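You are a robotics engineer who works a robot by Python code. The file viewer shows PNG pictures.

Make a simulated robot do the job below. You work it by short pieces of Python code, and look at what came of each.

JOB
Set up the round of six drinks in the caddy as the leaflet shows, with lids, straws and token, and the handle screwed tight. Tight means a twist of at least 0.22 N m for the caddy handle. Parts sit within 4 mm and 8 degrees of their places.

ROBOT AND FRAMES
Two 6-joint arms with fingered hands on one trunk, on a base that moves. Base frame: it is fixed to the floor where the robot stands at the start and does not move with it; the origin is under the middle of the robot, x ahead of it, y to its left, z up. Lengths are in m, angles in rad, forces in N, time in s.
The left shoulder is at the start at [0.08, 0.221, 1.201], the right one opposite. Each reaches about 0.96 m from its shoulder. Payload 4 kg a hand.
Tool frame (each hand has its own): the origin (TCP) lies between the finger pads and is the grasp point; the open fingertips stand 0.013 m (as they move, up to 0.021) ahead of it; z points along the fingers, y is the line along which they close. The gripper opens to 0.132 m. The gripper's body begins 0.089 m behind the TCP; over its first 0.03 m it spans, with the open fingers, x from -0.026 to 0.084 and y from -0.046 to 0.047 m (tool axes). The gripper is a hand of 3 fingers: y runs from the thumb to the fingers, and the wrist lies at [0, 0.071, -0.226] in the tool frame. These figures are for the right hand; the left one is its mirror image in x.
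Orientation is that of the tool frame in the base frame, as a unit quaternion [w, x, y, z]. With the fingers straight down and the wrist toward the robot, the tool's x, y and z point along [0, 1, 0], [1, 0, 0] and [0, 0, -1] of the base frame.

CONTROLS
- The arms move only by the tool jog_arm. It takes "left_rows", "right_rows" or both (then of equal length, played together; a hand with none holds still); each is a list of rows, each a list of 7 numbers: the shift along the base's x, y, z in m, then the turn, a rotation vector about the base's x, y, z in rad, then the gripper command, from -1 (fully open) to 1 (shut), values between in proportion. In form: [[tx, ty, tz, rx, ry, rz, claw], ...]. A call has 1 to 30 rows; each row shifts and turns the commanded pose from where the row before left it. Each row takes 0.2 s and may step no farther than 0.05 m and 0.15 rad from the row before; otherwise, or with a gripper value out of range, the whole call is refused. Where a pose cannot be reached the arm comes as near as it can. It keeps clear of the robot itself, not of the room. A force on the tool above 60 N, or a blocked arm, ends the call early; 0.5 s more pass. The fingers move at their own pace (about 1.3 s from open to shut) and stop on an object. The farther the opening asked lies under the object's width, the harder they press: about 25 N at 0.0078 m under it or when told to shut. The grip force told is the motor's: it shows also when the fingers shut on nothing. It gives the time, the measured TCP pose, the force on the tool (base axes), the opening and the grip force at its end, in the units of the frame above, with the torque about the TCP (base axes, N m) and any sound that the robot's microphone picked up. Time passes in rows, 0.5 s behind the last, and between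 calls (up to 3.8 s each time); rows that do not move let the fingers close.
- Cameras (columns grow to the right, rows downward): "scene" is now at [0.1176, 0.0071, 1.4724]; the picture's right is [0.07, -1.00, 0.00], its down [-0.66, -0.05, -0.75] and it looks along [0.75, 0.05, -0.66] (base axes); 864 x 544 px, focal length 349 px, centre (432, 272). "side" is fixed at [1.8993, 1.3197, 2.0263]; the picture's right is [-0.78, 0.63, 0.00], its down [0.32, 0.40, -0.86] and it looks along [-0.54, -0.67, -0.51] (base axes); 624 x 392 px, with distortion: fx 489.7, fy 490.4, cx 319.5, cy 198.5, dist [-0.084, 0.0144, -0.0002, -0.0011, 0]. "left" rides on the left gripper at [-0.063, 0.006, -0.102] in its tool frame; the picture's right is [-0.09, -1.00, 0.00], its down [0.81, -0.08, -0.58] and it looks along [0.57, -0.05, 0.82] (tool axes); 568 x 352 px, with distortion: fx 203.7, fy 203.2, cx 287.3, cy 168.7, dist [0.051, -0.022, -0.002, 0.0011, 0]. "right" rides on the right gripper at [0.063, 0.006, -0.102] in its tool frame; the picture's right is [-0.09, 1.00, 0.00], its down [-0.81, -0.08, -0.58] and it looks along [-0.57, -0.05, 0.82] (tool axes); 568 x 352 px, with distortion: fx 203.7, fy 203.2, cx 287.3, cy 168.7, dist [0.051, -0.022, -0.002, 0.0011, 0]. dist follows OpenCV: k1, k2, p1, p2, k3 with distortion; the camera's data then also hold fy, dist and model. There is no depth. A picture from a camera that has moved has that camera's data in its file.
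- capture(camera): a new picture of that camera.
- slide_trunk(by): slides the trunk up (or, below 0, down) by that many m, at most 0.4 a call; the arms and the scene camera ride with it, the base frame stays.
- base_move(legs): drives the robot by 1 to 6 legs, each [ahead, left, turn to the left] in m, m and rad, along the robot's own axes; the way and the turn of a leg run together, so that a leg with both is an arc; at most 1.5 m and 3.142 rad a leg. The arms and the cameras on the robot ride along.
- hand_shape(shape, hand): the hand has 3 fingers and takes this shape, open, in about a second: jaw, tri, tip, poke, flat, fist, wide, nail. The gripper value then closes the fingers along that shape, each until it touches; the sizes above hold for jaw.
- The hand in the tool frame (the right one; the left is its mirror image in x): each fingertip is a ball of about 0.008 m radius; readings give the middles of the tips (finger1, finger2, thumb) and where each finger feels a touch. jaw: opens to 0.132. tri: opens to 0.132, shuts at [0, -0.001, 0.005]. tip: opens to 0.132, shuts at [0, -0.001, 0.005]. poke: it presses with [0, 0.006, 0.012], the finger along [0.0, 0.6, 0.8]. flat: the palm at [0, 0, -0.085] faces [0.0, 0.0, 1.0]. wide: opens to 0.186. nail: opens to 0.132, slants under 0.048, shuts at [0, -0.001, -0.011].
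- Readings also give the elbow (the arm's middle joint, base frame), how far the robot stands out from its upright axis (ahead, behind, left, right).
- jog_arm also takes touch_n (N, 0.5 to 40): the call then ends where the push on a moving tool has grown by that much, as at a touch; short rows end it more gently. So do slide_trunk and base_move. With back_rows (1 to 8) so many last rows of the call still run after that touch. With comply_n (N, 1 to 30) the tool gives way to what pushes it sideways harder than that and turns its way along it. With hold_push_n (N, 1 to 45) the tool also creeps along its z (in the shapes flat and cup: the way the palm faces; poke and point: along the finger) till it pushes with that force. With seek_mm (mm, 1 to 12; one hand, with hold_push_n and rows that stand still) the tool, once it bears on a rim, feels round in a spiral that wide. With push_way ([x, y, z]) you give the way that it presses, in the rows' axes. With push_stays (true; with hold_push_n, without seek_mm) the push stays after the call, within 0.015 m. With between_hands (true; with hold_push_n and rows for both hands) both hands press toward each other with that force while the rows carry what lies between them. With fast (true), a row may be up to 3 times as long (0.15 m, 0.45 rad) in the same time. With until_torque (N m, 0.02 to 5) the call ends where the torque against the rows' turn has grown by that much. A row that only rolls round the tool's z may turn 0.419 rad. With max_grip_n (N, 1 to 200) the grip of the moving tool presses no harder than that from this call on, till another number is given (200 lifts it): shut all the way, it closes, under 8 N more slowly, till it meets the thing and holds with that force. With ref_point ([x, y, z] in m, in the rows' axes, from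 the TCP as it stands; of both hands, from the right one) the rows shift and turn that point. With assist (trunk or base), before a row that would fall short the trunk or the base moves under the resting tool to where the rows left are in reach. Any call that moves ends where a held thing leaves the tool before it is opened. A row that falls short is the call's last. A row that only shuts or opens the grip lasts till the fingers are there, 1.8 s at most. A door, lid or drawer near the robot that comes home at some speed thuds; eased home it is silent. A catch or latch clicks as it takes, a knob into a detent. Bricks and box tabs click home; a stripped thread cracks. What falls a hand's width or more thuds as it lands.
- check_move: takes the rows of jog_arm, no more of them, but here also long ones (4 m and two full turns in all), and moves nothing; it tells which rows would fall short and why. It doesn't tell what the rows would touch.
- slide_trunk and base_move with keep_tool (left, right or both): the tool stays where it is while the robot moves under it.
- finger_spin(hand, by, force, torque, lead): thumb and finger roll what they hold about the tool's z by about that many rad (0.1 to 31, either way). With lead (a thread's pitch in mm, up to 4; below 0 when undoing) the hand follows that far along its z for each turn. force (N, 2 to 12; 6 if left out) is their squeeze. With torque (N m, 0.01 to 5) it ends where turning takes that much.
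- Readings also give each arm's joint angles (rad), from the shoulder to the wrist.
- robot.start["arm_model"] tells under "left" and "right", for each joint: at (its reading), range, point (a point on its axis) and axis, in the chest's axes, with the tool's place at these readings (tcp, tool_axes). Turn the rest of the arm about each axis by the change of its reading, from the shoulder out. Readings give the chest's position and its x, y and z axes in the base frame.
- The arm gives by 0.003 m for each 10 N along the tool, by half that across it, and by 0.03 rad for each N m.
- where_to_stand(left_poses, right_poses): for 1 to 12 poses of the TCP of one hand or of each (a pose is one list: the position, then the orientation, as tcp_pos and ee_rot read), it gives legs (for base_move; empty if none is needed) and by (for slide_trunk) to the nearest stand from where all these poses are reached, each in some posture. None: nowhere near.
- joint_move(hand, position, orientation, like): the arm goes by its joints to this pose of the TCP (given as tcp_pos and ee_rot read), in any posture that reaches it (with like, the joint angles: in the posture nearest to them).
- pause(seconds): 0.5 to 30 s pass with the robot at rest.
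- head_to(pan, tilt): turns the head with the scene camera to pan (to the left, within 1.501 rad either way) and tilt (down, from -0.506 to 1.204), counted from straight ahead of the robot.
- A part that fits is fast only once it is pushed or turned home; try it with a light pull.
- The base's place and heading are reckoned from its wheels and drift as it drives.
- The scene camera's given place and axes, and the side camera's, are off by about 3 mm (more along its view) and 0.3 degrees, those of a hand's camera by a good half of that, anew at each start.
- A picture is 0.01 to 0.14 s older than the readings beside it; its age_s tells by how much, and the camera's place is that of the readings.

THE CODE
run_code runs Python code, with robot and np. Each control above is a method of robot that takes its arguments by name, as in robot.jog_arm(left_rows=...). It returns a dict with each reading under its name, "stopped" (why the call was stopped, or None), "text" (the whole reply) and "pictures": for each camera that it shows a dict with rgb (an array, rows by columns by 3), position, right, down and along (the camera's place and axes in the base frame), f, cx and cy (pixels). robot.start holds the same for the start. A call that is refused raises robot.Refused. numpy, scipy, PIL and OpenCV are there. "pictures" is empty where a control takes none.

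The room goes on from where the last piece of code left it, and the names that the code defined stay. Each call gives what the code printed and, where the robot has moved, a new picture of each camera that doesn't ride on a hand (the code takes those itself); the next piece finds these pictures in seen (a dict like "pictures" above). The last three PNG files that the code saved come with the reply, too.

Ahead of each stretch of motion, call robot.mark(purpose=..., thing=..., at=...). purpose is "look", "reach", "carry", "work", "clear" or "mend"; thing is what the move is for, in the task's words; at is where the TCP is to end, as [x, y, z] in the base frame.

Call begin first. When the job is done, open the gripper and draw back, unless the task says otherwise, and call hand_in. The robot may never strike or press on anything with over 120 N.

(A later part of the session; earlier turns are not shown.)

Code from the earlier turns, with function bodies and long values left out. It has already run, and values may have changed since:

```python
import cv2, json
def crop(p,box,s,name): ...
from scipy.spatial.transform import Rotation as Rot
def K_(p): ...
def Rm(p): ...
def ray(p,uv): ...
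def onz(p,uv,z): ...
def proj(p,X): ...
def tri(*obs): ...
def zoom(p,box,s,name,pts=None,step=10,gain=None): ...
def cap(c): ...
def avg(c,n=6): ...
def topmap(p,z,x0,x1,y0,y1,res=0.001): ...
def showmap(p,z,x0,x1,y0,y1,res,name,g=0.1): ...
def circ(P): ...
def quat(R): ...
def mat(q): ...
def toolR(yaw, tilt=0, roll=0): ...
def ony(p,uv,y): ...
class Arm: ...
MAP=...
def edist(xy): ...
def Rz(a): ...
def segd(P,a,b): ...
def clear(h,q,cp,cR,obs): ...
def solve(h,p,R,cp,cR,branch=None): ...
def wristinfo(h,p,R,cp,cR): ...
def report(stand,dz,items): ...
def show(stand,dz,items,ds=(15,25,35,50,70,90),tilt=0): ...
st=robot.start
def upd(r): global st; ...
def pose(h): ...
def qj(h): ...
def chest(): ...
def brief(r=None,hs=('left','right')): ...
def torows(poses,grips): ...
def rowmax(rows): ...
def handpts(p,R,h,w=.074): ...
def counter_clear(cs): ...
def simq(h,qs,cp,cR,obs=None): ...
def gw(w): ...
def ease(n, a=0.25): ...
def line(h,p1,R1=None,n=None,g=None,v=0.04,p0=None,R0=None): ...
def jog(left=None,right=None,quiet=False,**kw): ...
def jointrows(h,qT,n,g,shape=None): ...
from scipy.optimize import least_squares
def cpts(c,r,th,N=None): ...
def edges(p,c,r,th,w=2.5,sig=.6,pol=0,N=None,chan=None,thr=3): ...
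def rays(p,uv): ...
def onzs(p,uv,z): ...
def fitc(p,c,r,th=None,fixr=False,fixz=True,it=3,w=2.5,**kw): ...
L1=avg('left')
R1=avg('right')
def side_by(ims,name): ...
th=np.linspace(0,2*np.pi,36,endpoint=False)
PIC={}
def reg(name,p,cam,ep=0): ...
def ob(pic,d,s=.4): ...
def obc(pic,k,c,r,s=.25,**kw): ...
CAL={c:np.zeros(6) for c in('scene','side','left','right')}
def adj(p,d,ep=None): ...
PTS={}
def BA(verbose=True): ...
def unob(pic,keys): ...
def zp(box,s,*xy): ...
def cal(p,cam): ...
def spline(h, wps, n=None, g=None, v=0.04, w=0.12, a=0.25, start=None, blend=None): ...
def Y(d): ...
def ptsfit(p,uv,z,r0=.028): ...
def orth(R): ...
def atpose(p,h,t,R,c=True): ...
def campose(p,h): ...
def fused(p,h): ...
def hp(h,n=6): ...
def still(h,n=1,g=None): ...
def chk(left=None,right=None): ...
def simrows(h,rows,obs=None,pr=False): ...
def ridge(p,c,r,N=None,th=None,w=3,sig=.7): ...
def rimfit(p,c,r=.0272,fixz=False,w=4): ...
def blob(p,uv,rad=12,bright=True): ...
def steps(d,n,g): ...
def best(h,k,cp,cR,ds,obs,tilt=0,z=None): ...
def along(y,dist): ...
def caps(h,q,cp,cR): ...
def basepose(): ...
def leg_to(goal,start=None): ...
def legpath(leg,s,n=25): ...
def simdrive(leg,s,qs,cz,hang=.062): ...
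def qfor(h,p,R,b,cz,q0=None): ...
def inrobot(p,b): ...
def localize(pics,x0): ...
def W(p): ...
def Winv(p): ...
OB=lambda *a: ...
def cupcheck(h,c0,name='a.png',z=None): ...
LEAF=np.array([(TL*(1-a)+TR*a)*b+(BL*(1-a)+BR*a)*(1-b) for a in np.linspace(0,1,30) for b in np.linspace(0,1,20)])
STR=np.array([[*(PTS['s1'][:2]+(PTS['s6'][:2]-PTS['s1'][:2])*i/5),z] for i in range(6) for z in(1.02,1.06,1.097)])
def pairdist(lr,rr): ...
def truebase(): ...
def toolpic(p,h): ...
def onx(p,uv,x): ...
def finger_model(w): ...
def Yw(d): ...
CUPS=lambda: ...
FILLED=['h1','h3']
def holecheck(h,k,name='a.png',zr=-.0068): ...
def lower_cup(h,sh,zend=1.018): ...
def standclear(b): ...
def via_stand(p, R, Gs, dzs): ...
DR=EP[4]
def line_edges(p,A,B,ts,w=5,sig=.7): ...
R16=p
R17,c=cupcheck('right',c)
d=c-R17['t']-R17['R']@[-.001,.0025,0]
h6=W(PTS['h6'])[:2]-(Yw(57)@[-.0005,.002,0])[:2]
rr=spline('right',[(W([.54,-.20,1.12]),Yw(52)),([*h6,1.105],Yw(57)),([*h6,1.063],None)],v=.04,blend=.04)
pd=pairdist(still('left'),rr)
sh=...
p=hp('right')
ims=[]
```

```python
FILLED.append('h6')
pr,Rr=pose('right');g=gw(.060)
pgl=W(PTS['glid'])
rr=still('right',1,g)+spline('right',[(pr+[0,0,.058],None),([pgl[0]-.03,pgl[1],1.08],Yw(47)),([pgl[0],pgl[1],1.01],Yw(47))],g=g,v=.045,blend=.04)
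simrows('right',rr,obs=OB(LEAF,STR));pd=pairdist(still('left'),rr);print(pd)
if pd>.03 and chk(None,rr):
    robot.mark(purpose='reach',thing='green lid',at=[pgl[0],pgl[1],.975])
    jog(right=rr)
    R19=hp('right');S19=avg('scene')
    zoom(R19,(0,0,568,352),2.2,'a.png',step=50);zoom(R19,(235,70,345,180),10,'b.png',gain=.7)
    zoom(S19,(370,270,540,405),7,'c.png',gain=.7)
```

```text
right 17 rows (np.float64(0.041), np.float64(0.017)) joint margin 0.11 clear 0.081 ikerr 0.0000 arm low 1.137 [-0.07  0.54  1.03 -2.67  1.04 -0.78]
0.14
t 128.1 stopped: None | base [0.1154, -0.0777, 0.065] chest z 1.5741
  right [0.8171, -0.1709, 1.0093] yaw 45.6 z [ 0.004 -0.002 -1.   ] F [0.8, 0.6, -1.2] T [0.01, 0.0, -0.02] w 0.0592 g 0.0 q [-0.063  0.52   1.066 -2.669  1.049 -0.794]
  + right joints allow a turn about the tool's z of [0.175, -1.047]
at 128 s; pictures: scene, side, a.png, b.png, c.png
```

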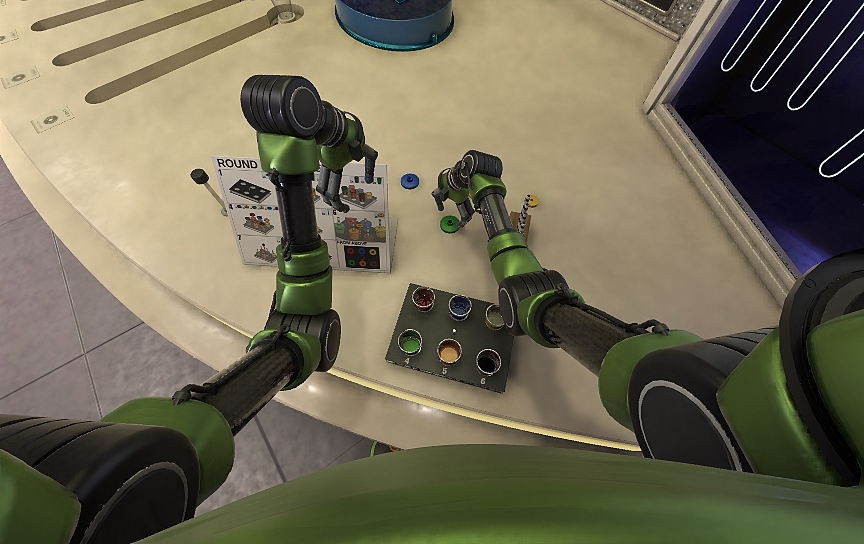

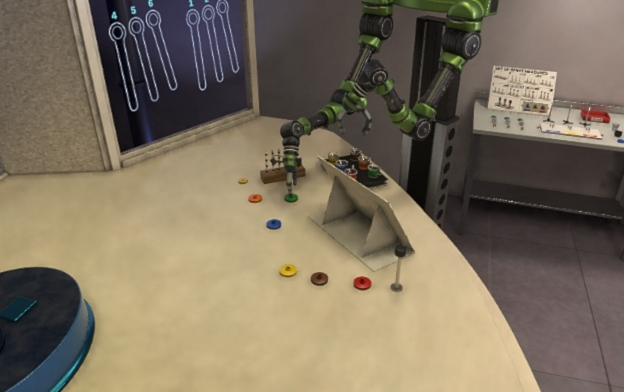

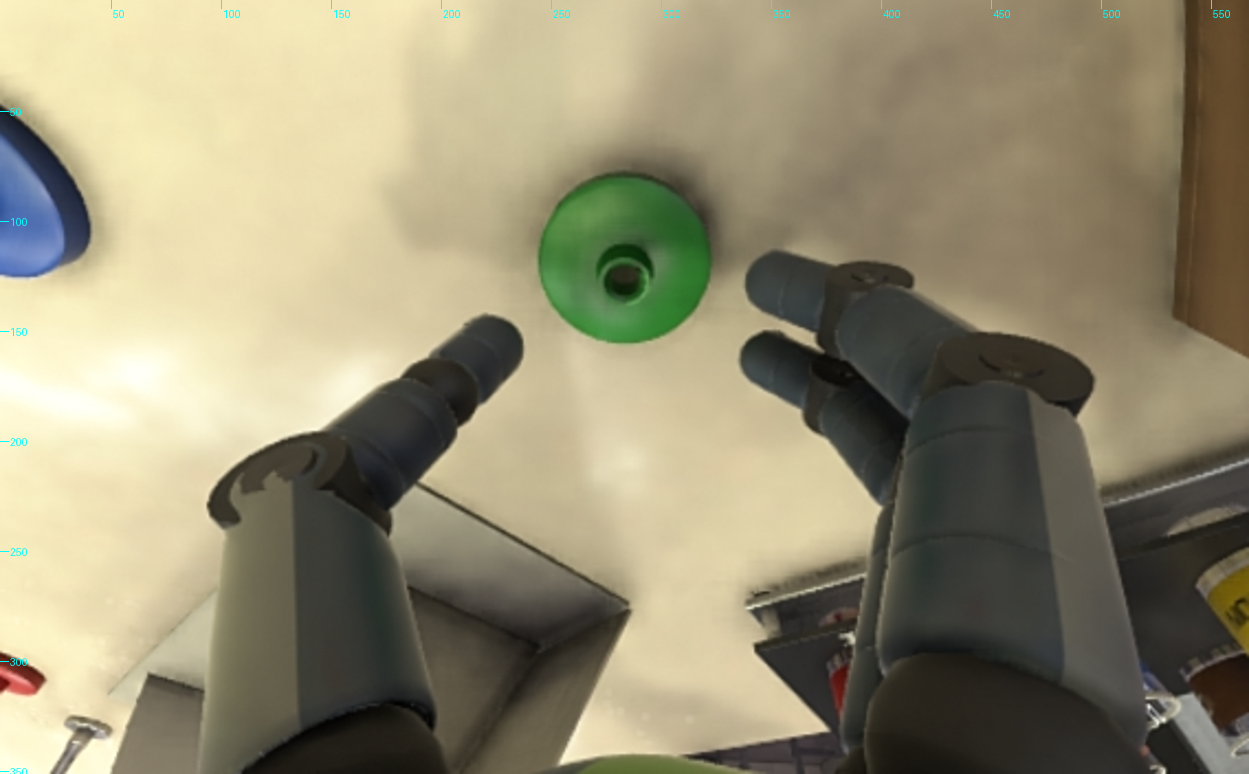

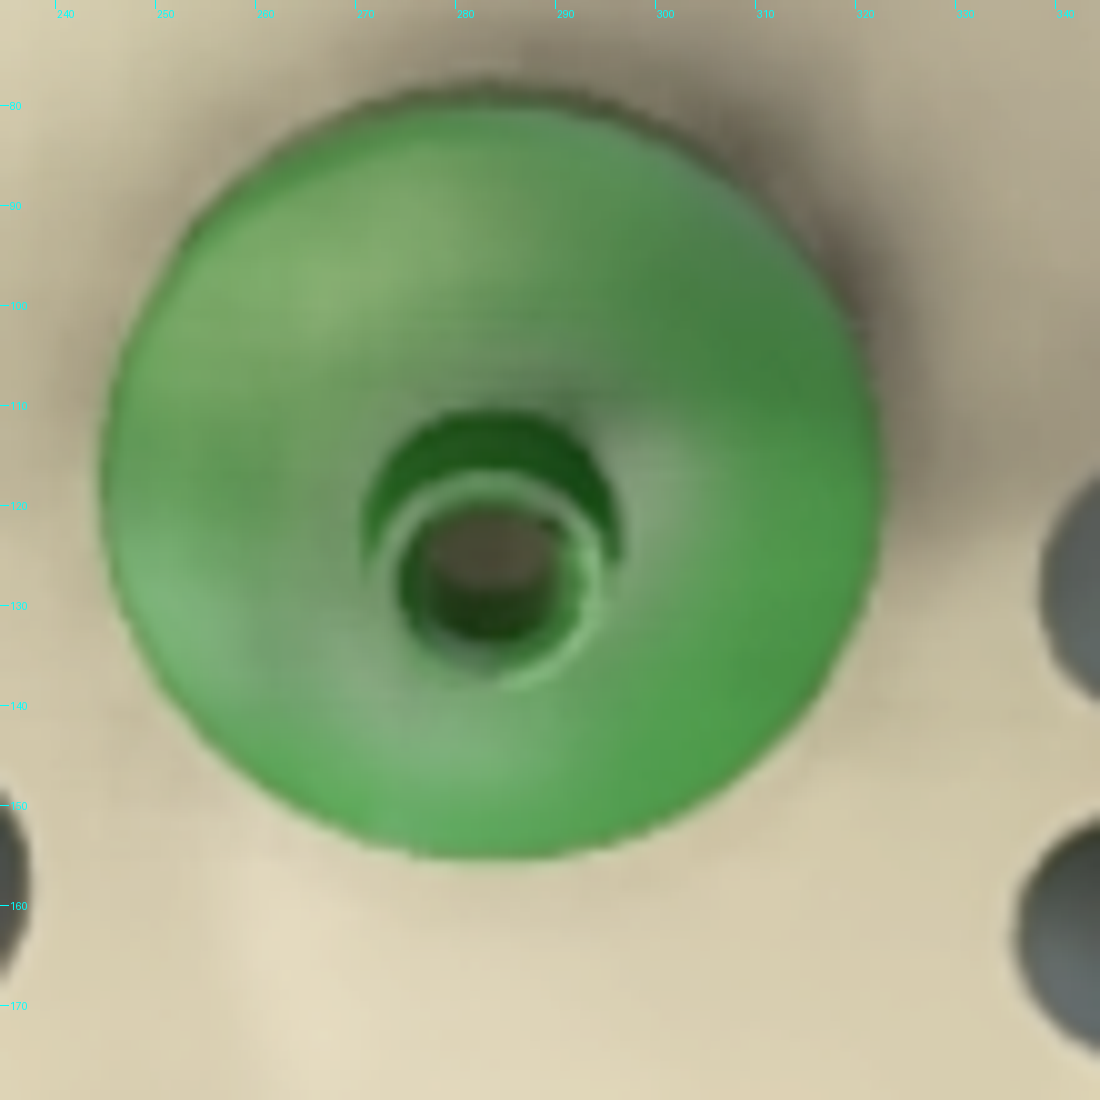

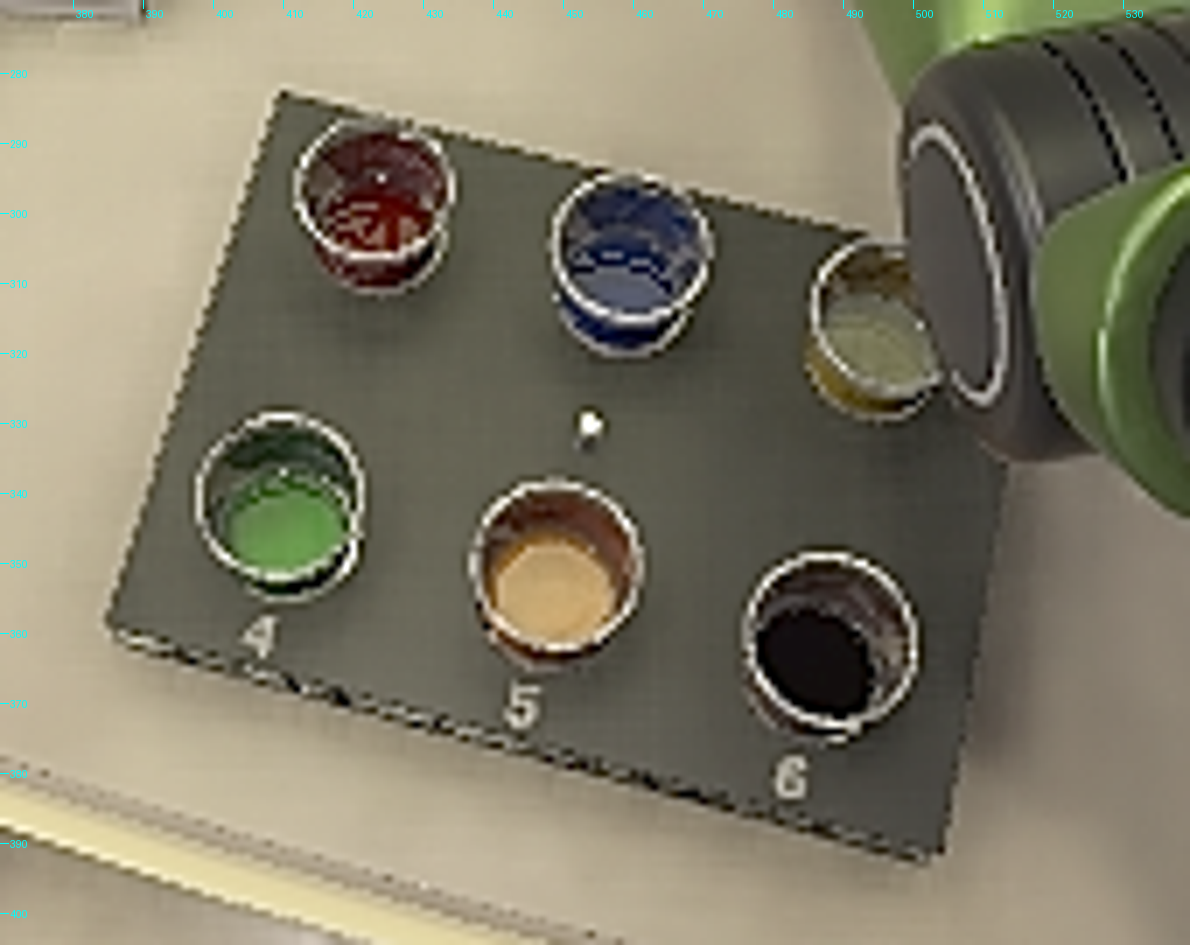

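```python
L1c=adj(L1,CAL['left']+PIC['L1']['d']);R1c=adj(R1,CAL['right']+PIC['R1']['d'])
V=[(R19,dict(e0=zp((235,70),10,(490,80),(600,98),(380,100)),e1=zp((235,70),10,(100,480),(885,480),(490,861),(200,735),(780,740),(490,105)),b0=zp((235,70),10,(490,408),(362,530),(624,535),(400,440),(580,440)),b1=zp((235,70),10,(490,470),(378,578),(606,580),(505,688))),W(PTS['glid'])),
(L1c,dict(e0=zp((417,72),10,(722,440),(850,215),(1120,103),(765,320)),e1=zp((417,72),10,(778,450),(900,235),(1305,220),(1180,470),(900,572)),b0=zp((417,72),10,(962,400),(1010,325),(1090,292)),b1=zp((417,72),10,(1037,420),(1185,345),(1085,350),(1135,420))),PTS['rlid']),
(R1c,dict(e0=zp((0,0),5,(541,712),(480,632),(400,592)),e1=zp((0,0),5,(523,725),(287,650),(380,760),(460,781),(450,635)),b0=zp((0,0),5,(440,715),(415,680)),b1=zp((0,0),5,(346,700),(408,725),(380,683),(375,733))),PTS['glid'])]
def f(x):
    Rr_,h1_,rb,h2_,rt,h3_=x[:6];o=[]
    for i,(p,d,c0) in enumerate(V):
        c=x[6+2*i:8+2*i]
        for k,(r,z) in dict(e0=(Rr_,0),e1=(Rr_,h1_),b0=(rb,h2_),b1=(rt,h3_)).items():
            o+=list((np.linalg.norm(onzs(p,d[k],.953+z)[:,:2]-c,axis=1)-r)*1000)
    return np.array(o)
s=least_squares(f,np.r_[.03,.007,.0095,.008,.008,.016,np.concatenate([v[2][:2] for v in V])],x_scale=.001,loss='soft_l1',f_scale=.4);print(s.x,np.abs(s.fun).mean());LIDG=s.x[6:8];print(R19['t'])
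zoom(R19,(0,35,60,135),9,'a.png',gain=.6)
```

```text
[ 0.0301  0.0083  0.01    0.0106  0.0081  0.0189  0.8179 -0.1697  0.9966  0.4413  0.8527 -0.1571] 0.40502616274152475
[ 0.8165 -0.1704  1.0087]
at 128 s; pictures: a.png
```

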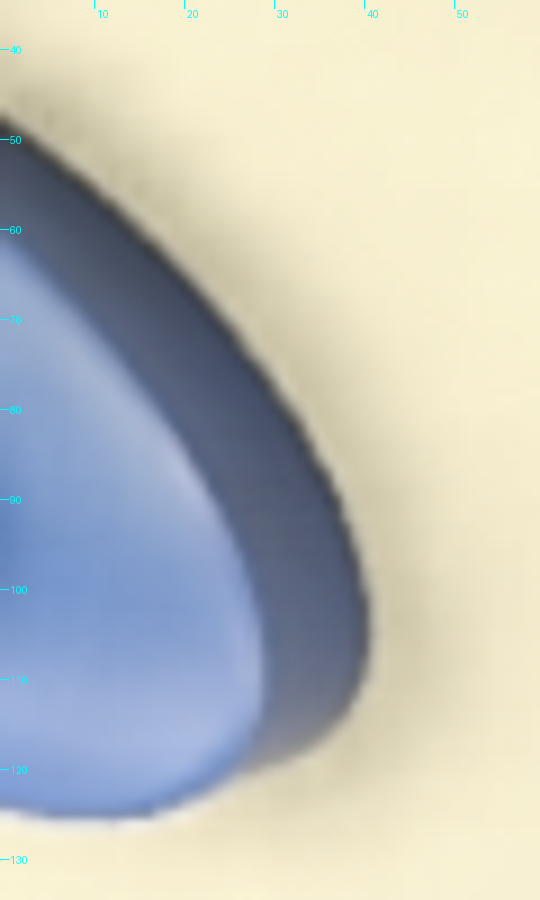

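```python
def Yl(d): return toolR(np.radians(d)-DR[2],-.012)
t=R19['t'];d=LIDG-t[:2]-(Yl(47)@[0,.001,0])[:2]
pr,Rr=pose('right');rv=Rot.from_matrix(Yl(47)@R19['R'].T).as_rotvec();g=gw(.076)
rows=[[d[0]/2,d[1]/2,-.012,*map(float,rv/2),g]]*2+[[0,0,-.012,0,0,0,g]]
jog(right=rows,quiet=True)
jog(right=steps([0,0,-.012],4,g),touch_n=3)
R20=hp('right');print(R20['t'],st['right_fingertips'])
def lidfit(p,c0,z,r=.0301,w=4,fixr=True,far=True):
    cam=p['position']-np.array([c0[0],c0[1],z]);a=np.arctan2(cam[1],cam[0])
    return fitc(p,[c0[0],c0[1],z],r,th=a+np.pi+np.linspace(-1.9,1.9,70),w=w,fixr=fixr)
c,r,m,e=lidfit(R20,LIDG,.9613,fixr=False);print(c,r,m,len(e),R20['R'].T@(c-R20['t']))
zoom(R20,(190,80,390,230),5.5,'a.png',proj(R20,np.r_[cpts(c,r,th),cpts(c-[0,0,.0083],r,th)]),step=20,gain=.7)
```

```text
t 130.7 stopped: stopped in row 4 (right hand): the force on the tool changed by as much as was asked; the commanded pose now lies on the row's line, as far along as the tool got | base [0.1154, -0.0777, 0.065] chest z 1.5741
  right [0.8199, -0.1692, 0.9634] yaw 44.8 z [-0.006 -0.01  -1.   ] F [-0.6, -1.5, 0.1] T [0.01, -0.05, -0.02] w 0.0751 g 0.0 q [-0.068  0.569  0.857 -2.635  0.909 -0.862]
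  + right_touch [None, None, [-0.0012, -0.0522, 0.0133]]
  + right joints allow a turn about the tool's z of [0.175, -0.698]
  + stopped in row 4 (right hand) the force on the tool changed by as much as was asked; the commanded pose now lies on the row's line, as far along as the tool got
[ 0.8194 -0.1696  0.9637] [[0.012, 0.0462, 0.0044], [-0.0121, 0.0459, 0.005], [-0.0004, -0.0473, 0.0042]]
[ 0.8178 -0.1708  0.9613] 0.02985803070873352 0.057683275899139685 70 [-0.0003  0.0019  0.0024]
at 131 s; pictures: scene, side, a.png
```

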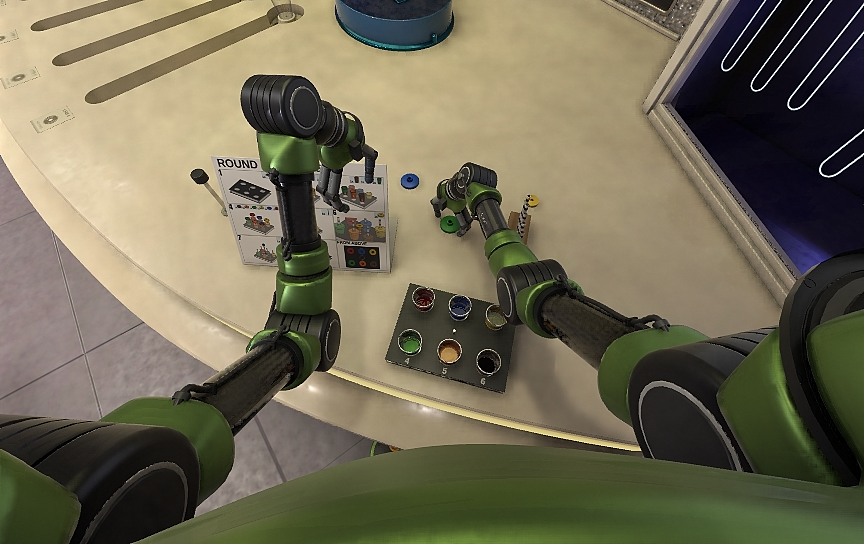

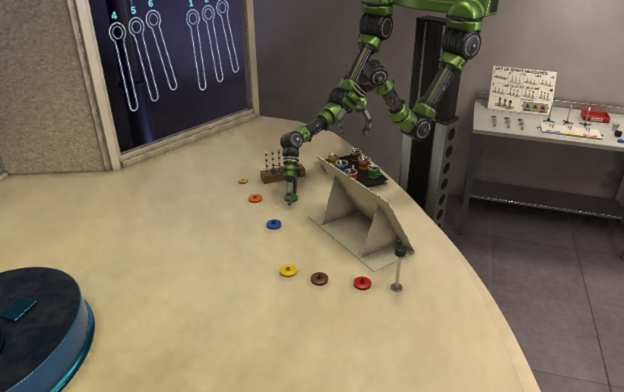

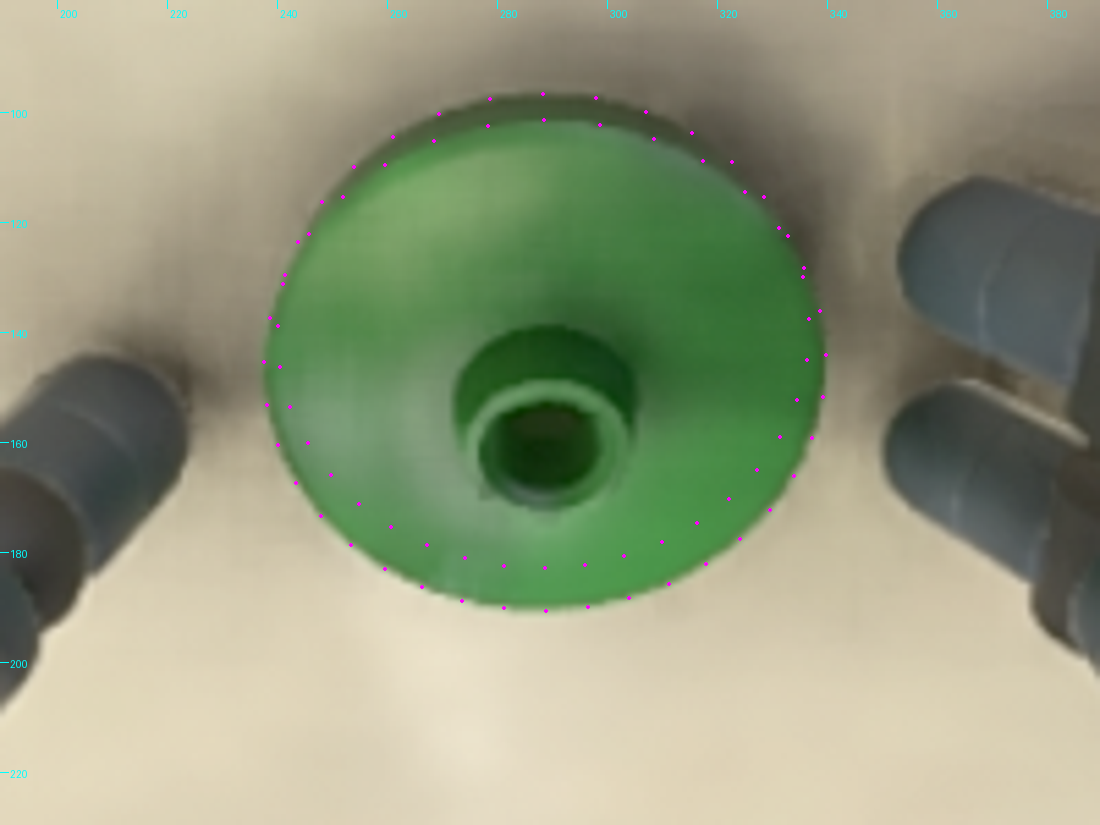

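```python
ZT=.951
rv=Rot.from_matrix(Yw(47)@R20['R'].T).as_rotvec();rv[2]=0
jog(right=[[0,0,-.0012,*map(float,rv),gw(.070)]]+still('right',1,1.),max_grip_n=10)
print(st['right_fingertips'])
R21=hp('right')
def heldlid(h,name='a.png',c0=(0,.002,.0045)):
    p=hp(h);t,R=p['t'],p['R'];c=t+R@np.array(c0)
    c1,r,m,e=lidfit(p,c,c[2],fixr=False,w=5);print('lid',c1,round(r,4),round(m,2),len(e),'tool',R.T@(c1-t))
    zoom(p,(190,80,390,230),5.5,name,proj(p,np.r_[cpts(c1,r,th),cpts(c1-[0,0,.0083],r,th),cpts(c1+[0,0,.0106],.0081,th[::2])]),step=20,gain=.7);return p,c1,r
R21,c,r=heldlid('right')
```

```text
t 131.7 stopped: None | base [0.1154, -0.0777, 0.065] chest z 1.5756
  right [0.8196, -0.1697, 0.9633] yaw 45.0 z [-0.008 -0.003 -1.   ] F [-0.5, -1.1, 2.4] T [-0.02, 0.02, 0.01] w 0.0551 g 9.9 q [-0.065  0.572  0.848 -2.625  0.908 -0.867]
  + right_touch [[0.0097, 0.0311, 0.0078], [-0.0091, 0.0311, 0.0064], [-0.0006, -0.0286, 0.0053]]
  + right joints allow a turn about the tool's z of [0.175, -0.698]
[[0.0116, 0.0358, 0.0052], [-0.0122, 0.0358, 0.0053], [0.0, -0.0355, 0.0035]]
lid [ 0.816  -0.1718  0.9588] 0.0304 0.1 65 tool [-0.0015  0.0031  0.0045]
at 132 s; pictures: scene, side, a.png
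```

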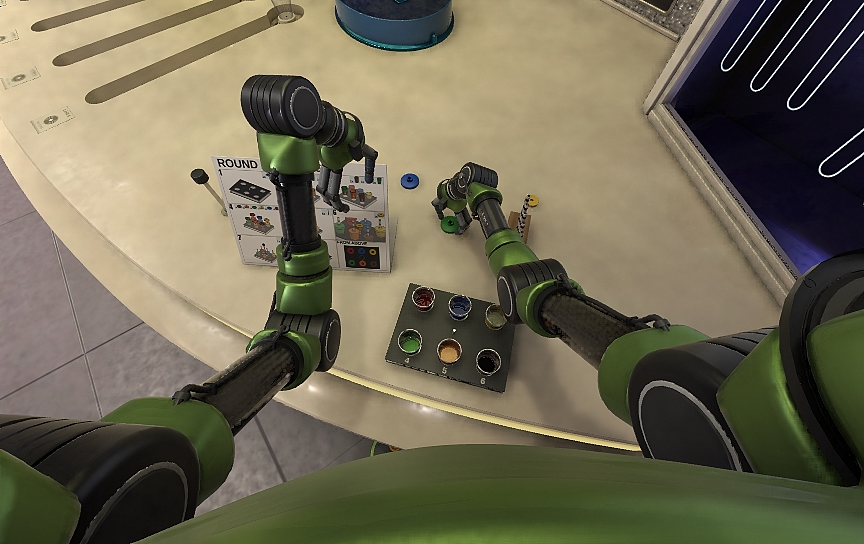

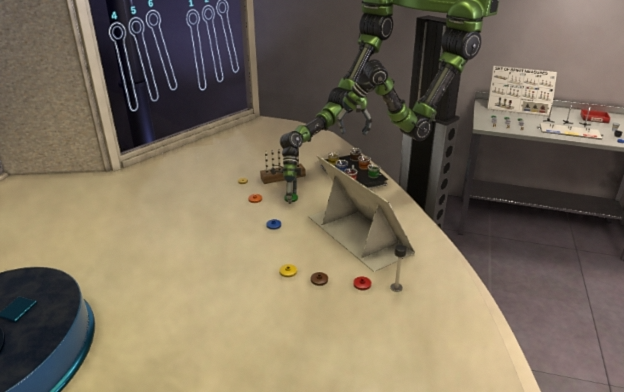

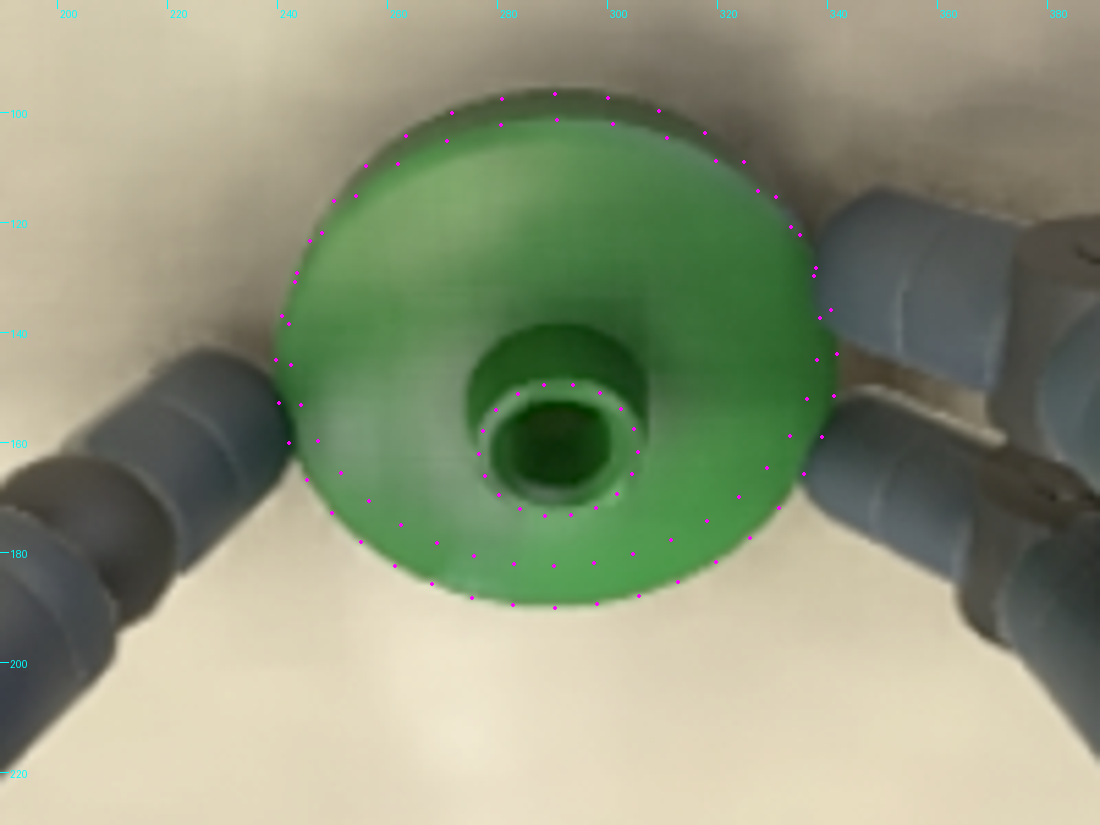

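```python
robot.mark(purpose='carry',thing='green lid',at=W([*MAP['h4'],1.035]).tolist())
jog(right=[[0,0,.006,0,0,0,1.],[0,0,.012,0,0,0,1.]])
print(st['right_fingertips'])
R22,c,r=heldlid('right')
```

```text
t 132.7 stopped: None | base [0.1154, -0.0777, 0.065] chest z 1.5756
  right [0.8196, -0.1702, 0.981] yaw 44.9 z [-0.005 -0.002 -1.   ] F [0.6, 0.0, 0.0] T [-0.02, 0.01, -0.01] w 0.0548 g 9.9 q [-0.065  0.55   0.935 -2.646  0.963 -0.831]
  + right_touch [[0.0101, 0.0298, 0.0062], [-0.01, 0.0296, 0.0071], [0.0008, -0.0299, 0.0074]]
  + right joints allow a turn about the tool's z of [0.175, -0.698]
[[0.0116, 0.0358, 0.0052], [-0.0122, 0.0358, 0.0053], [0.0, -0.0355, 0.0035]]
lid [ 0.8172 -0.1718  0.9768] 0.0302 0.11 63 tool [-0.0007  0.0024  0.0045]
at 133 s; pictures: scene, side, a.png
```

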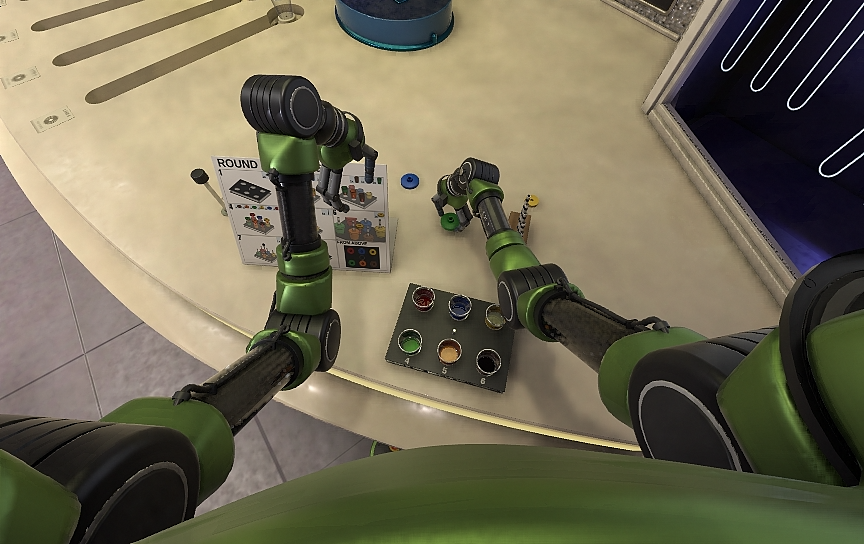

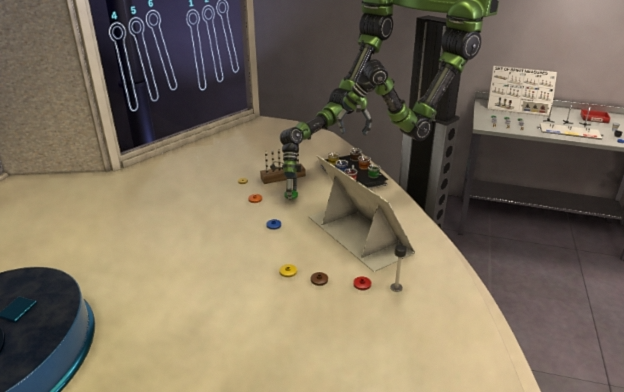

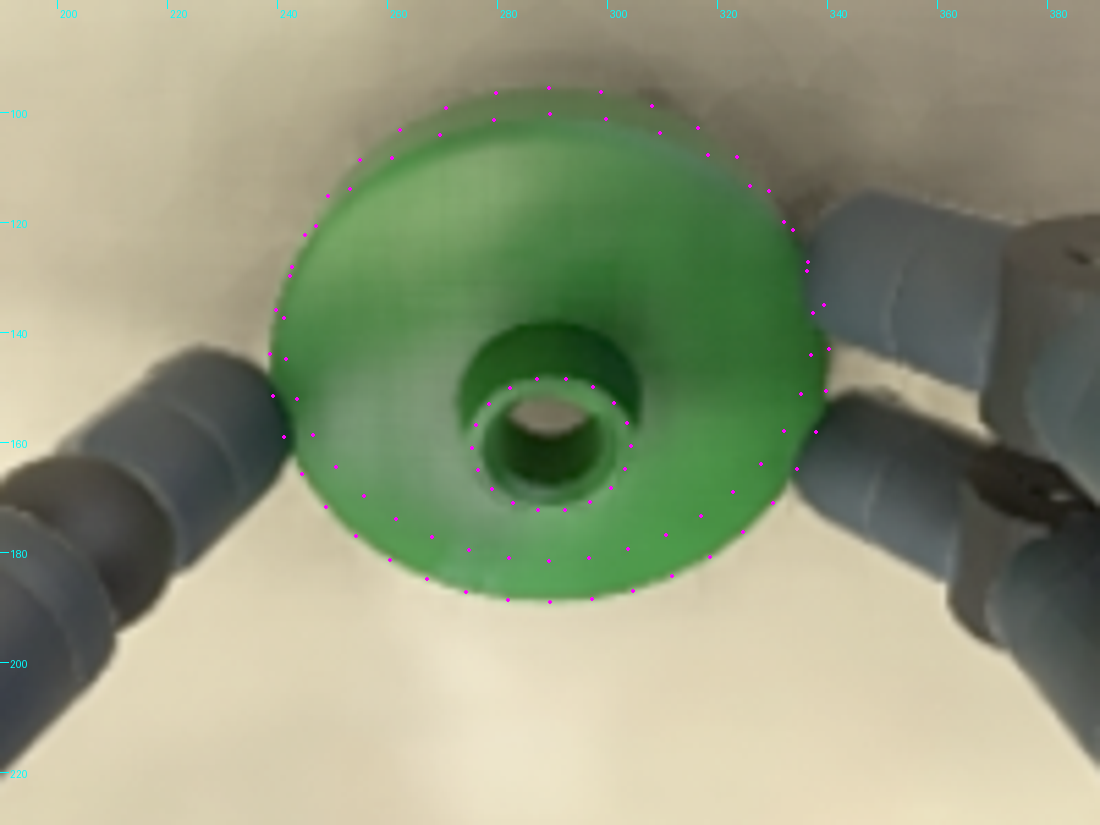

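```python
upd(robot.pause(seconds=2));brief(hs=['right'])
R23,c,r=heldlid('right')
def shift(a,b,box):
    A=a['rgb'][box[1]:box[3],box[0]:box[2]].astype(np.float32).mean(2);B=b['rgb'][box[1]:box[3],box[0]:box[2]].astype(np.float32).mean(2)
    Wm=np.eye(2,3,dtype=np.float32);cv2.findTransformECC(A,B,Wm,cv2.MOTION_TRANSLATION,(3,100,1e-6));return Wm[:,2]
print(shift(R22,R23,(268,134,312,176)),shift(R21,R22,(268,134,312,176)))
```

```text
t 134.7 stopped: None | base [0.1154, -0.0777, 0.065] chest z 1.5749
  right [0.8199, -0.1702, 0.981] yaw 44.9 z [-0.006  0.    -1.   ] F [0.2, 0.5, 0.3] T [-0.03, 0.0, 0.02] w 0.0548 g 10.4 q [-0.065  0.552  0.935 -2.646  0.963 -0.831]
  + left_mean force [0.1, -0.1, -0.03]
  + right_mean force [0.02, -0.06, 0.04]
  + right_touch [[0.0098, 0.0302, 0.0057], [-0.0095, 0.03, 0.007], [-0.0005, -0.0305, 0.0066]]
lid [ 0.8175 -0.1718  0.9768] 0.0302 0.1 62 tool [-0.0007  0.0024  0.0045]
[ 0.0554 -0.0719] [-1.4312  0.3074]
at 135 s; pictures: scene, side, a.png
```

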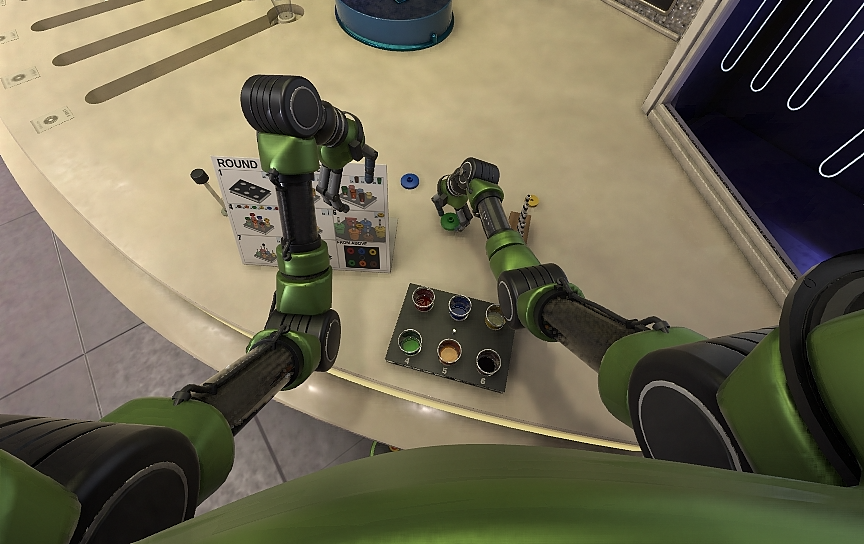

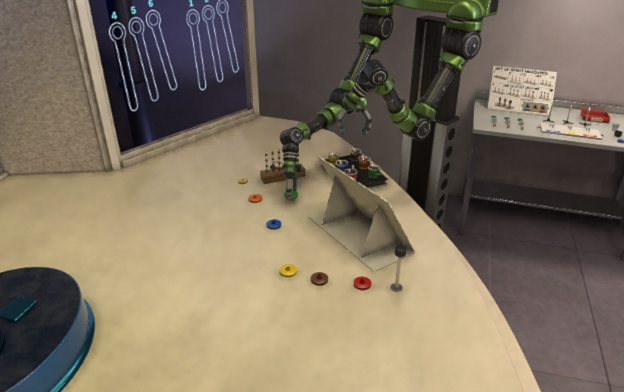

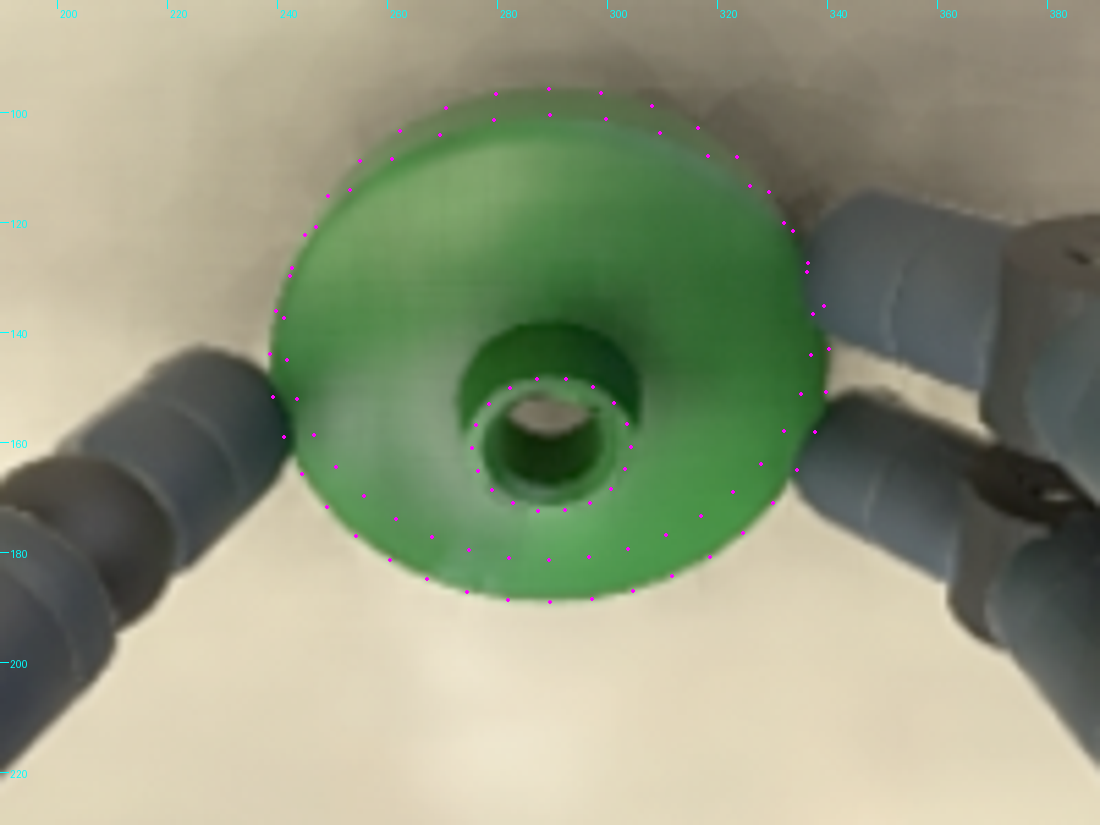

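```python
pr,_=pose('right');tg=W(PTS['h4'])[:2]+[.0007,-.0013]-(Yw(98)@[-.0007,.0024,0])[:2]
rr=spline('right',[(pr+[-.04,.01,.105],Yw(50)),([*tg,1.095],Yw(98)),([*tg,1.072],None)],v=.04,blend=.05)
simrows('right',rr,obs=OB(LEAF,STR,CUPS()));pd=pairdist(still('left'),rr);print(pd)
def lidcheck(h,k,name='a.png',zr=1.0292,c0=(0,.002,.0047),span=.95):
    p=hp(h);t,R=p['t'],p['R'];c=t+R@np.array(c0);cam=p['position']-t;a=np.arctan2(cam[1],cam[0])
    c1,r,m,e=lidfit(p,c,c[2],fixr=False,w=5);print('lid',c1,round(r,4),round(m,2),len(e),'tool',R.T@(c1-t))
    cc=np.r_[W(PTS[k])[:2],zr]
    for it in range(3):
        e=ridge(p,cc,.0271,th=a+np.linspace(-span,span,50),w=4 if it==0 else 1.5)
        s=least_squares(lambda x:(np.linalg.norm(onzs(p,e,zr)[:,:2]-x,axis=1)-.0271)*1000,cc[:2],loss='cauchy',f_scale=.2,x_scale=.001);cc[:2]=s.x
    sh=cc[:2]-c1[:2];print('cup',cc,len(e),np.median(np.abs(s.fun)).round(2),'map',W(PTS[k]),'shift',sh)
    zoom(p,(210,65,370,210),6.5,name,proj(p,np.r_[cpts(c1,r,th),cpts(c1-[0,0,.0083],r,th),cpts(c1+[0,0,.0106],.0081,th[::2]),cpts(cc,.0271,a+np.linspace(-1.4,1.4,17))]),gain=.7);return p,sh
if pd>.03 and chk(None,rr):
    jog(right=rr)
    R24,sh=lidcheck('right','h4');print(shift(R23,R24,(268,134,312,176)))
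```

```text
right 16 rows (np.float64(0.037), np.float64(0.088)) joint margin 0.16 clear 0.025 ikerr 0.0000 arm low 1.138 [-0.58 -0.16  2.14 -2.56  1.57 -0.91]
0.079
t 136.3 stopped: stopped in row 7 (right hand): the held thing left the tool; the commanded pose is now the measured one | base [0.1152, -0.0777, 0.065] chest z 1.5749
  right [0.7634, -0.1519, 1.076] yaw 50.6 z [ 0.004  0.001 -1.   ] F [0.3, 0.1, 0.6] T [0.0, 0.02, 0.0] w 0.0278 g 0.1 q [-0.103  0.389  1.47  -2.691  1.314 -0.709]
  + right joints allow a turn about the tool's z of [0.175, -1.396]
  + stopped in row 7 (right hand) the held thing left the tool; the commanded pose is now the measured one
lid [ 0.7597 -0.1547  1.0718] 0.0289 0.3 25 tool [-0.0016  0.0036  0.0047]
Traceback (most recent call last):
  File "code63", line 11, in lidcheck
    s=least_squares(lambda x:(np.linalg.norm(onzs(p,e,zr)[:,:2]-x,axis=1)-.0271)*1000,cc[:2],loss='cauchy',f_scale=.2,x_scale=.001);cc[:2]=s.x
  File "code63", line 11, in <lambda>
    s=least_squares(lambda x:(np.linalg.norm(onzs(p,e,zr)[:,:2]-x,axis=1)-.0271)*1000,cc[:2],loss='cauchy',f_scale=.2,x_scale=.001);cc[:2]=s.x
                                             ~~~~^^^^^^^^
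  File "code14", line 31, in onzs
    v=rays(p,uv);o=np.array(p['position']);return o+v*((z-o[2])/v[:,2])[:,None]
  File "code14", line 28, in rays
    x=cv2.undistortPointsIter(np.array(uv,float)[:,None,:],K_(p),d,None,None,(3,100,1e-9))[:,0]
                              ~~~~~~~~~~~~~~~~~~^^^^^^^^^^
IndexError: too many indices for array: array is 1-dimensional, but 2 were indexed
at 137 s; pictures: scene, side
```

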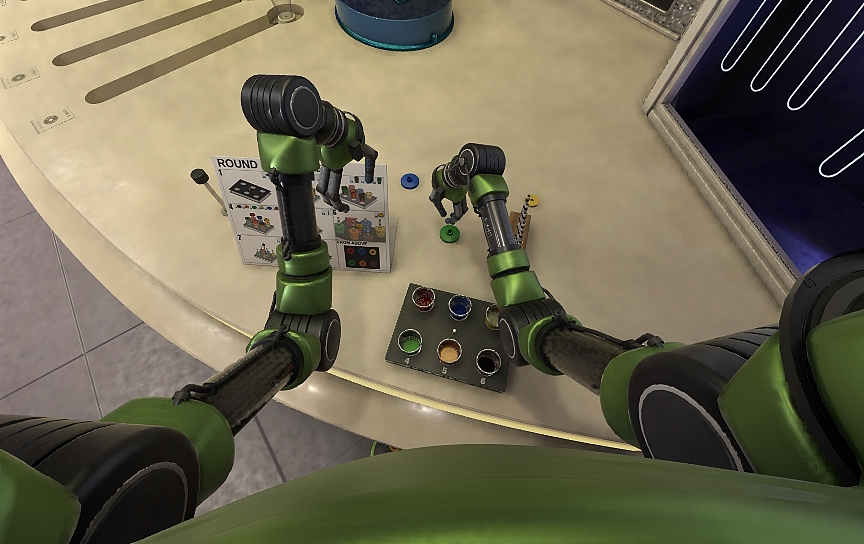

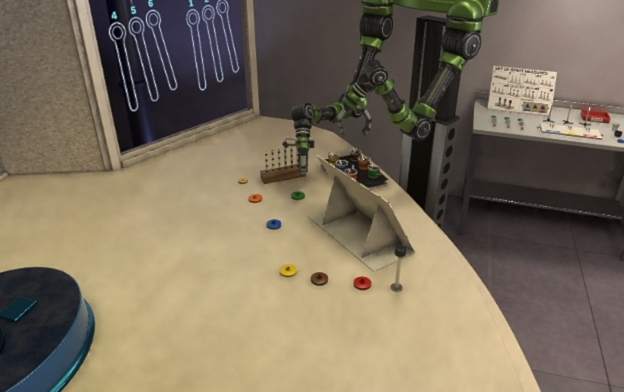

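```python
print(st['text'])
R25=hp('right');S25=avg('scene');S25c=cal(S25,'scene')
c0=onz(S25c,(449,232),.962);print(c0)
c,r,m,e=lidfit(R25,c0,.9593,fixr=False,w=8);print(c,r,m,len(e))
zoom(R25,(150,0,420,250),4,'a.png',proj(R25,np.r_[cpts(c,r,th),cpts(c+[0,0,.0106],.0081,th[::2])]),step=20,gain=.7)
zoom(S25,(370,200,540,405),5,'b.png',gain=.7)
```

```text
clock: 136.3
left_tcp_pos: [0.671, 0.0436, 1.2923]
left_ee_rot: [-0.001, -0.423, 0.906, 0.0]
left_force: [-0.1, -0.4, 0.4]
left_torque: [0.01, 0.04, 0.01]
left_width: 0.0638
left_grasp_force: 0.1
left_shape: jaw
left_fingertips: [[-0.0119, 0.0395, 0.0052], [0.0116, 0.0398, 0.0055], [-0.0005, -0.0412, 0.0034]]
left_joint angles: [-0.197, 0.492, 0.0, 2.03, 0.372, -1.883, 2.81]
left_elbow: [0.3839, 0.1193, 1.2632]
right_tcp_pos: [0.7634, -0.1519, 1.076]
right_ee_rot: [-0.001, 0.941, -0.337, 0.002]
right_force: [0.3, 0.1, 0.6]
right_torque: [0.0, 0.02, 0.0]
right_width: 0.0278
right_grasp_force: 0.1
right_shape: jaw
right_fingertips: [[0.0118, 0.0239, 0.0061], [-0.0118, 0.0229, 0.0063], [0.0, -0.0226, 0.0041]]
right_joint angles: [-0.103, 0.389, 0.0, 1.47, -2.691, 1.314, -0.709]
right_elbow: [0.3788, -0.2624, 1.244]
right joints allow a turn about the tool's z of: [0.175, -1.396]
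trunk travel left (down, up): [-0.828, 0.012]
robot x, y, heading: [0.1152, -0.0777, 0.065]
stands out: [0.713, 0.29, 0.305, 0.3]
chest position: [0.1143, -0.0781, 1.5749]
chest axes: [[0.9979, 0.0652, -0.0031], [-0.0652, 0.9979, 0.0001], [0.0031, 0.0001, 1.0]]
head pan, tilt: [-0.122, 1.08]
stopped in row 7 (right hand): the held thing left the tool; the commanded pose is now the measured one
[ 0.7848 -0.1648  0.962 ]
[ 0.783  -0.1665  0.9593] 0.030228551423093376 0.11835018059423372 70
at 137 s; pictures: a.png, b.png
```

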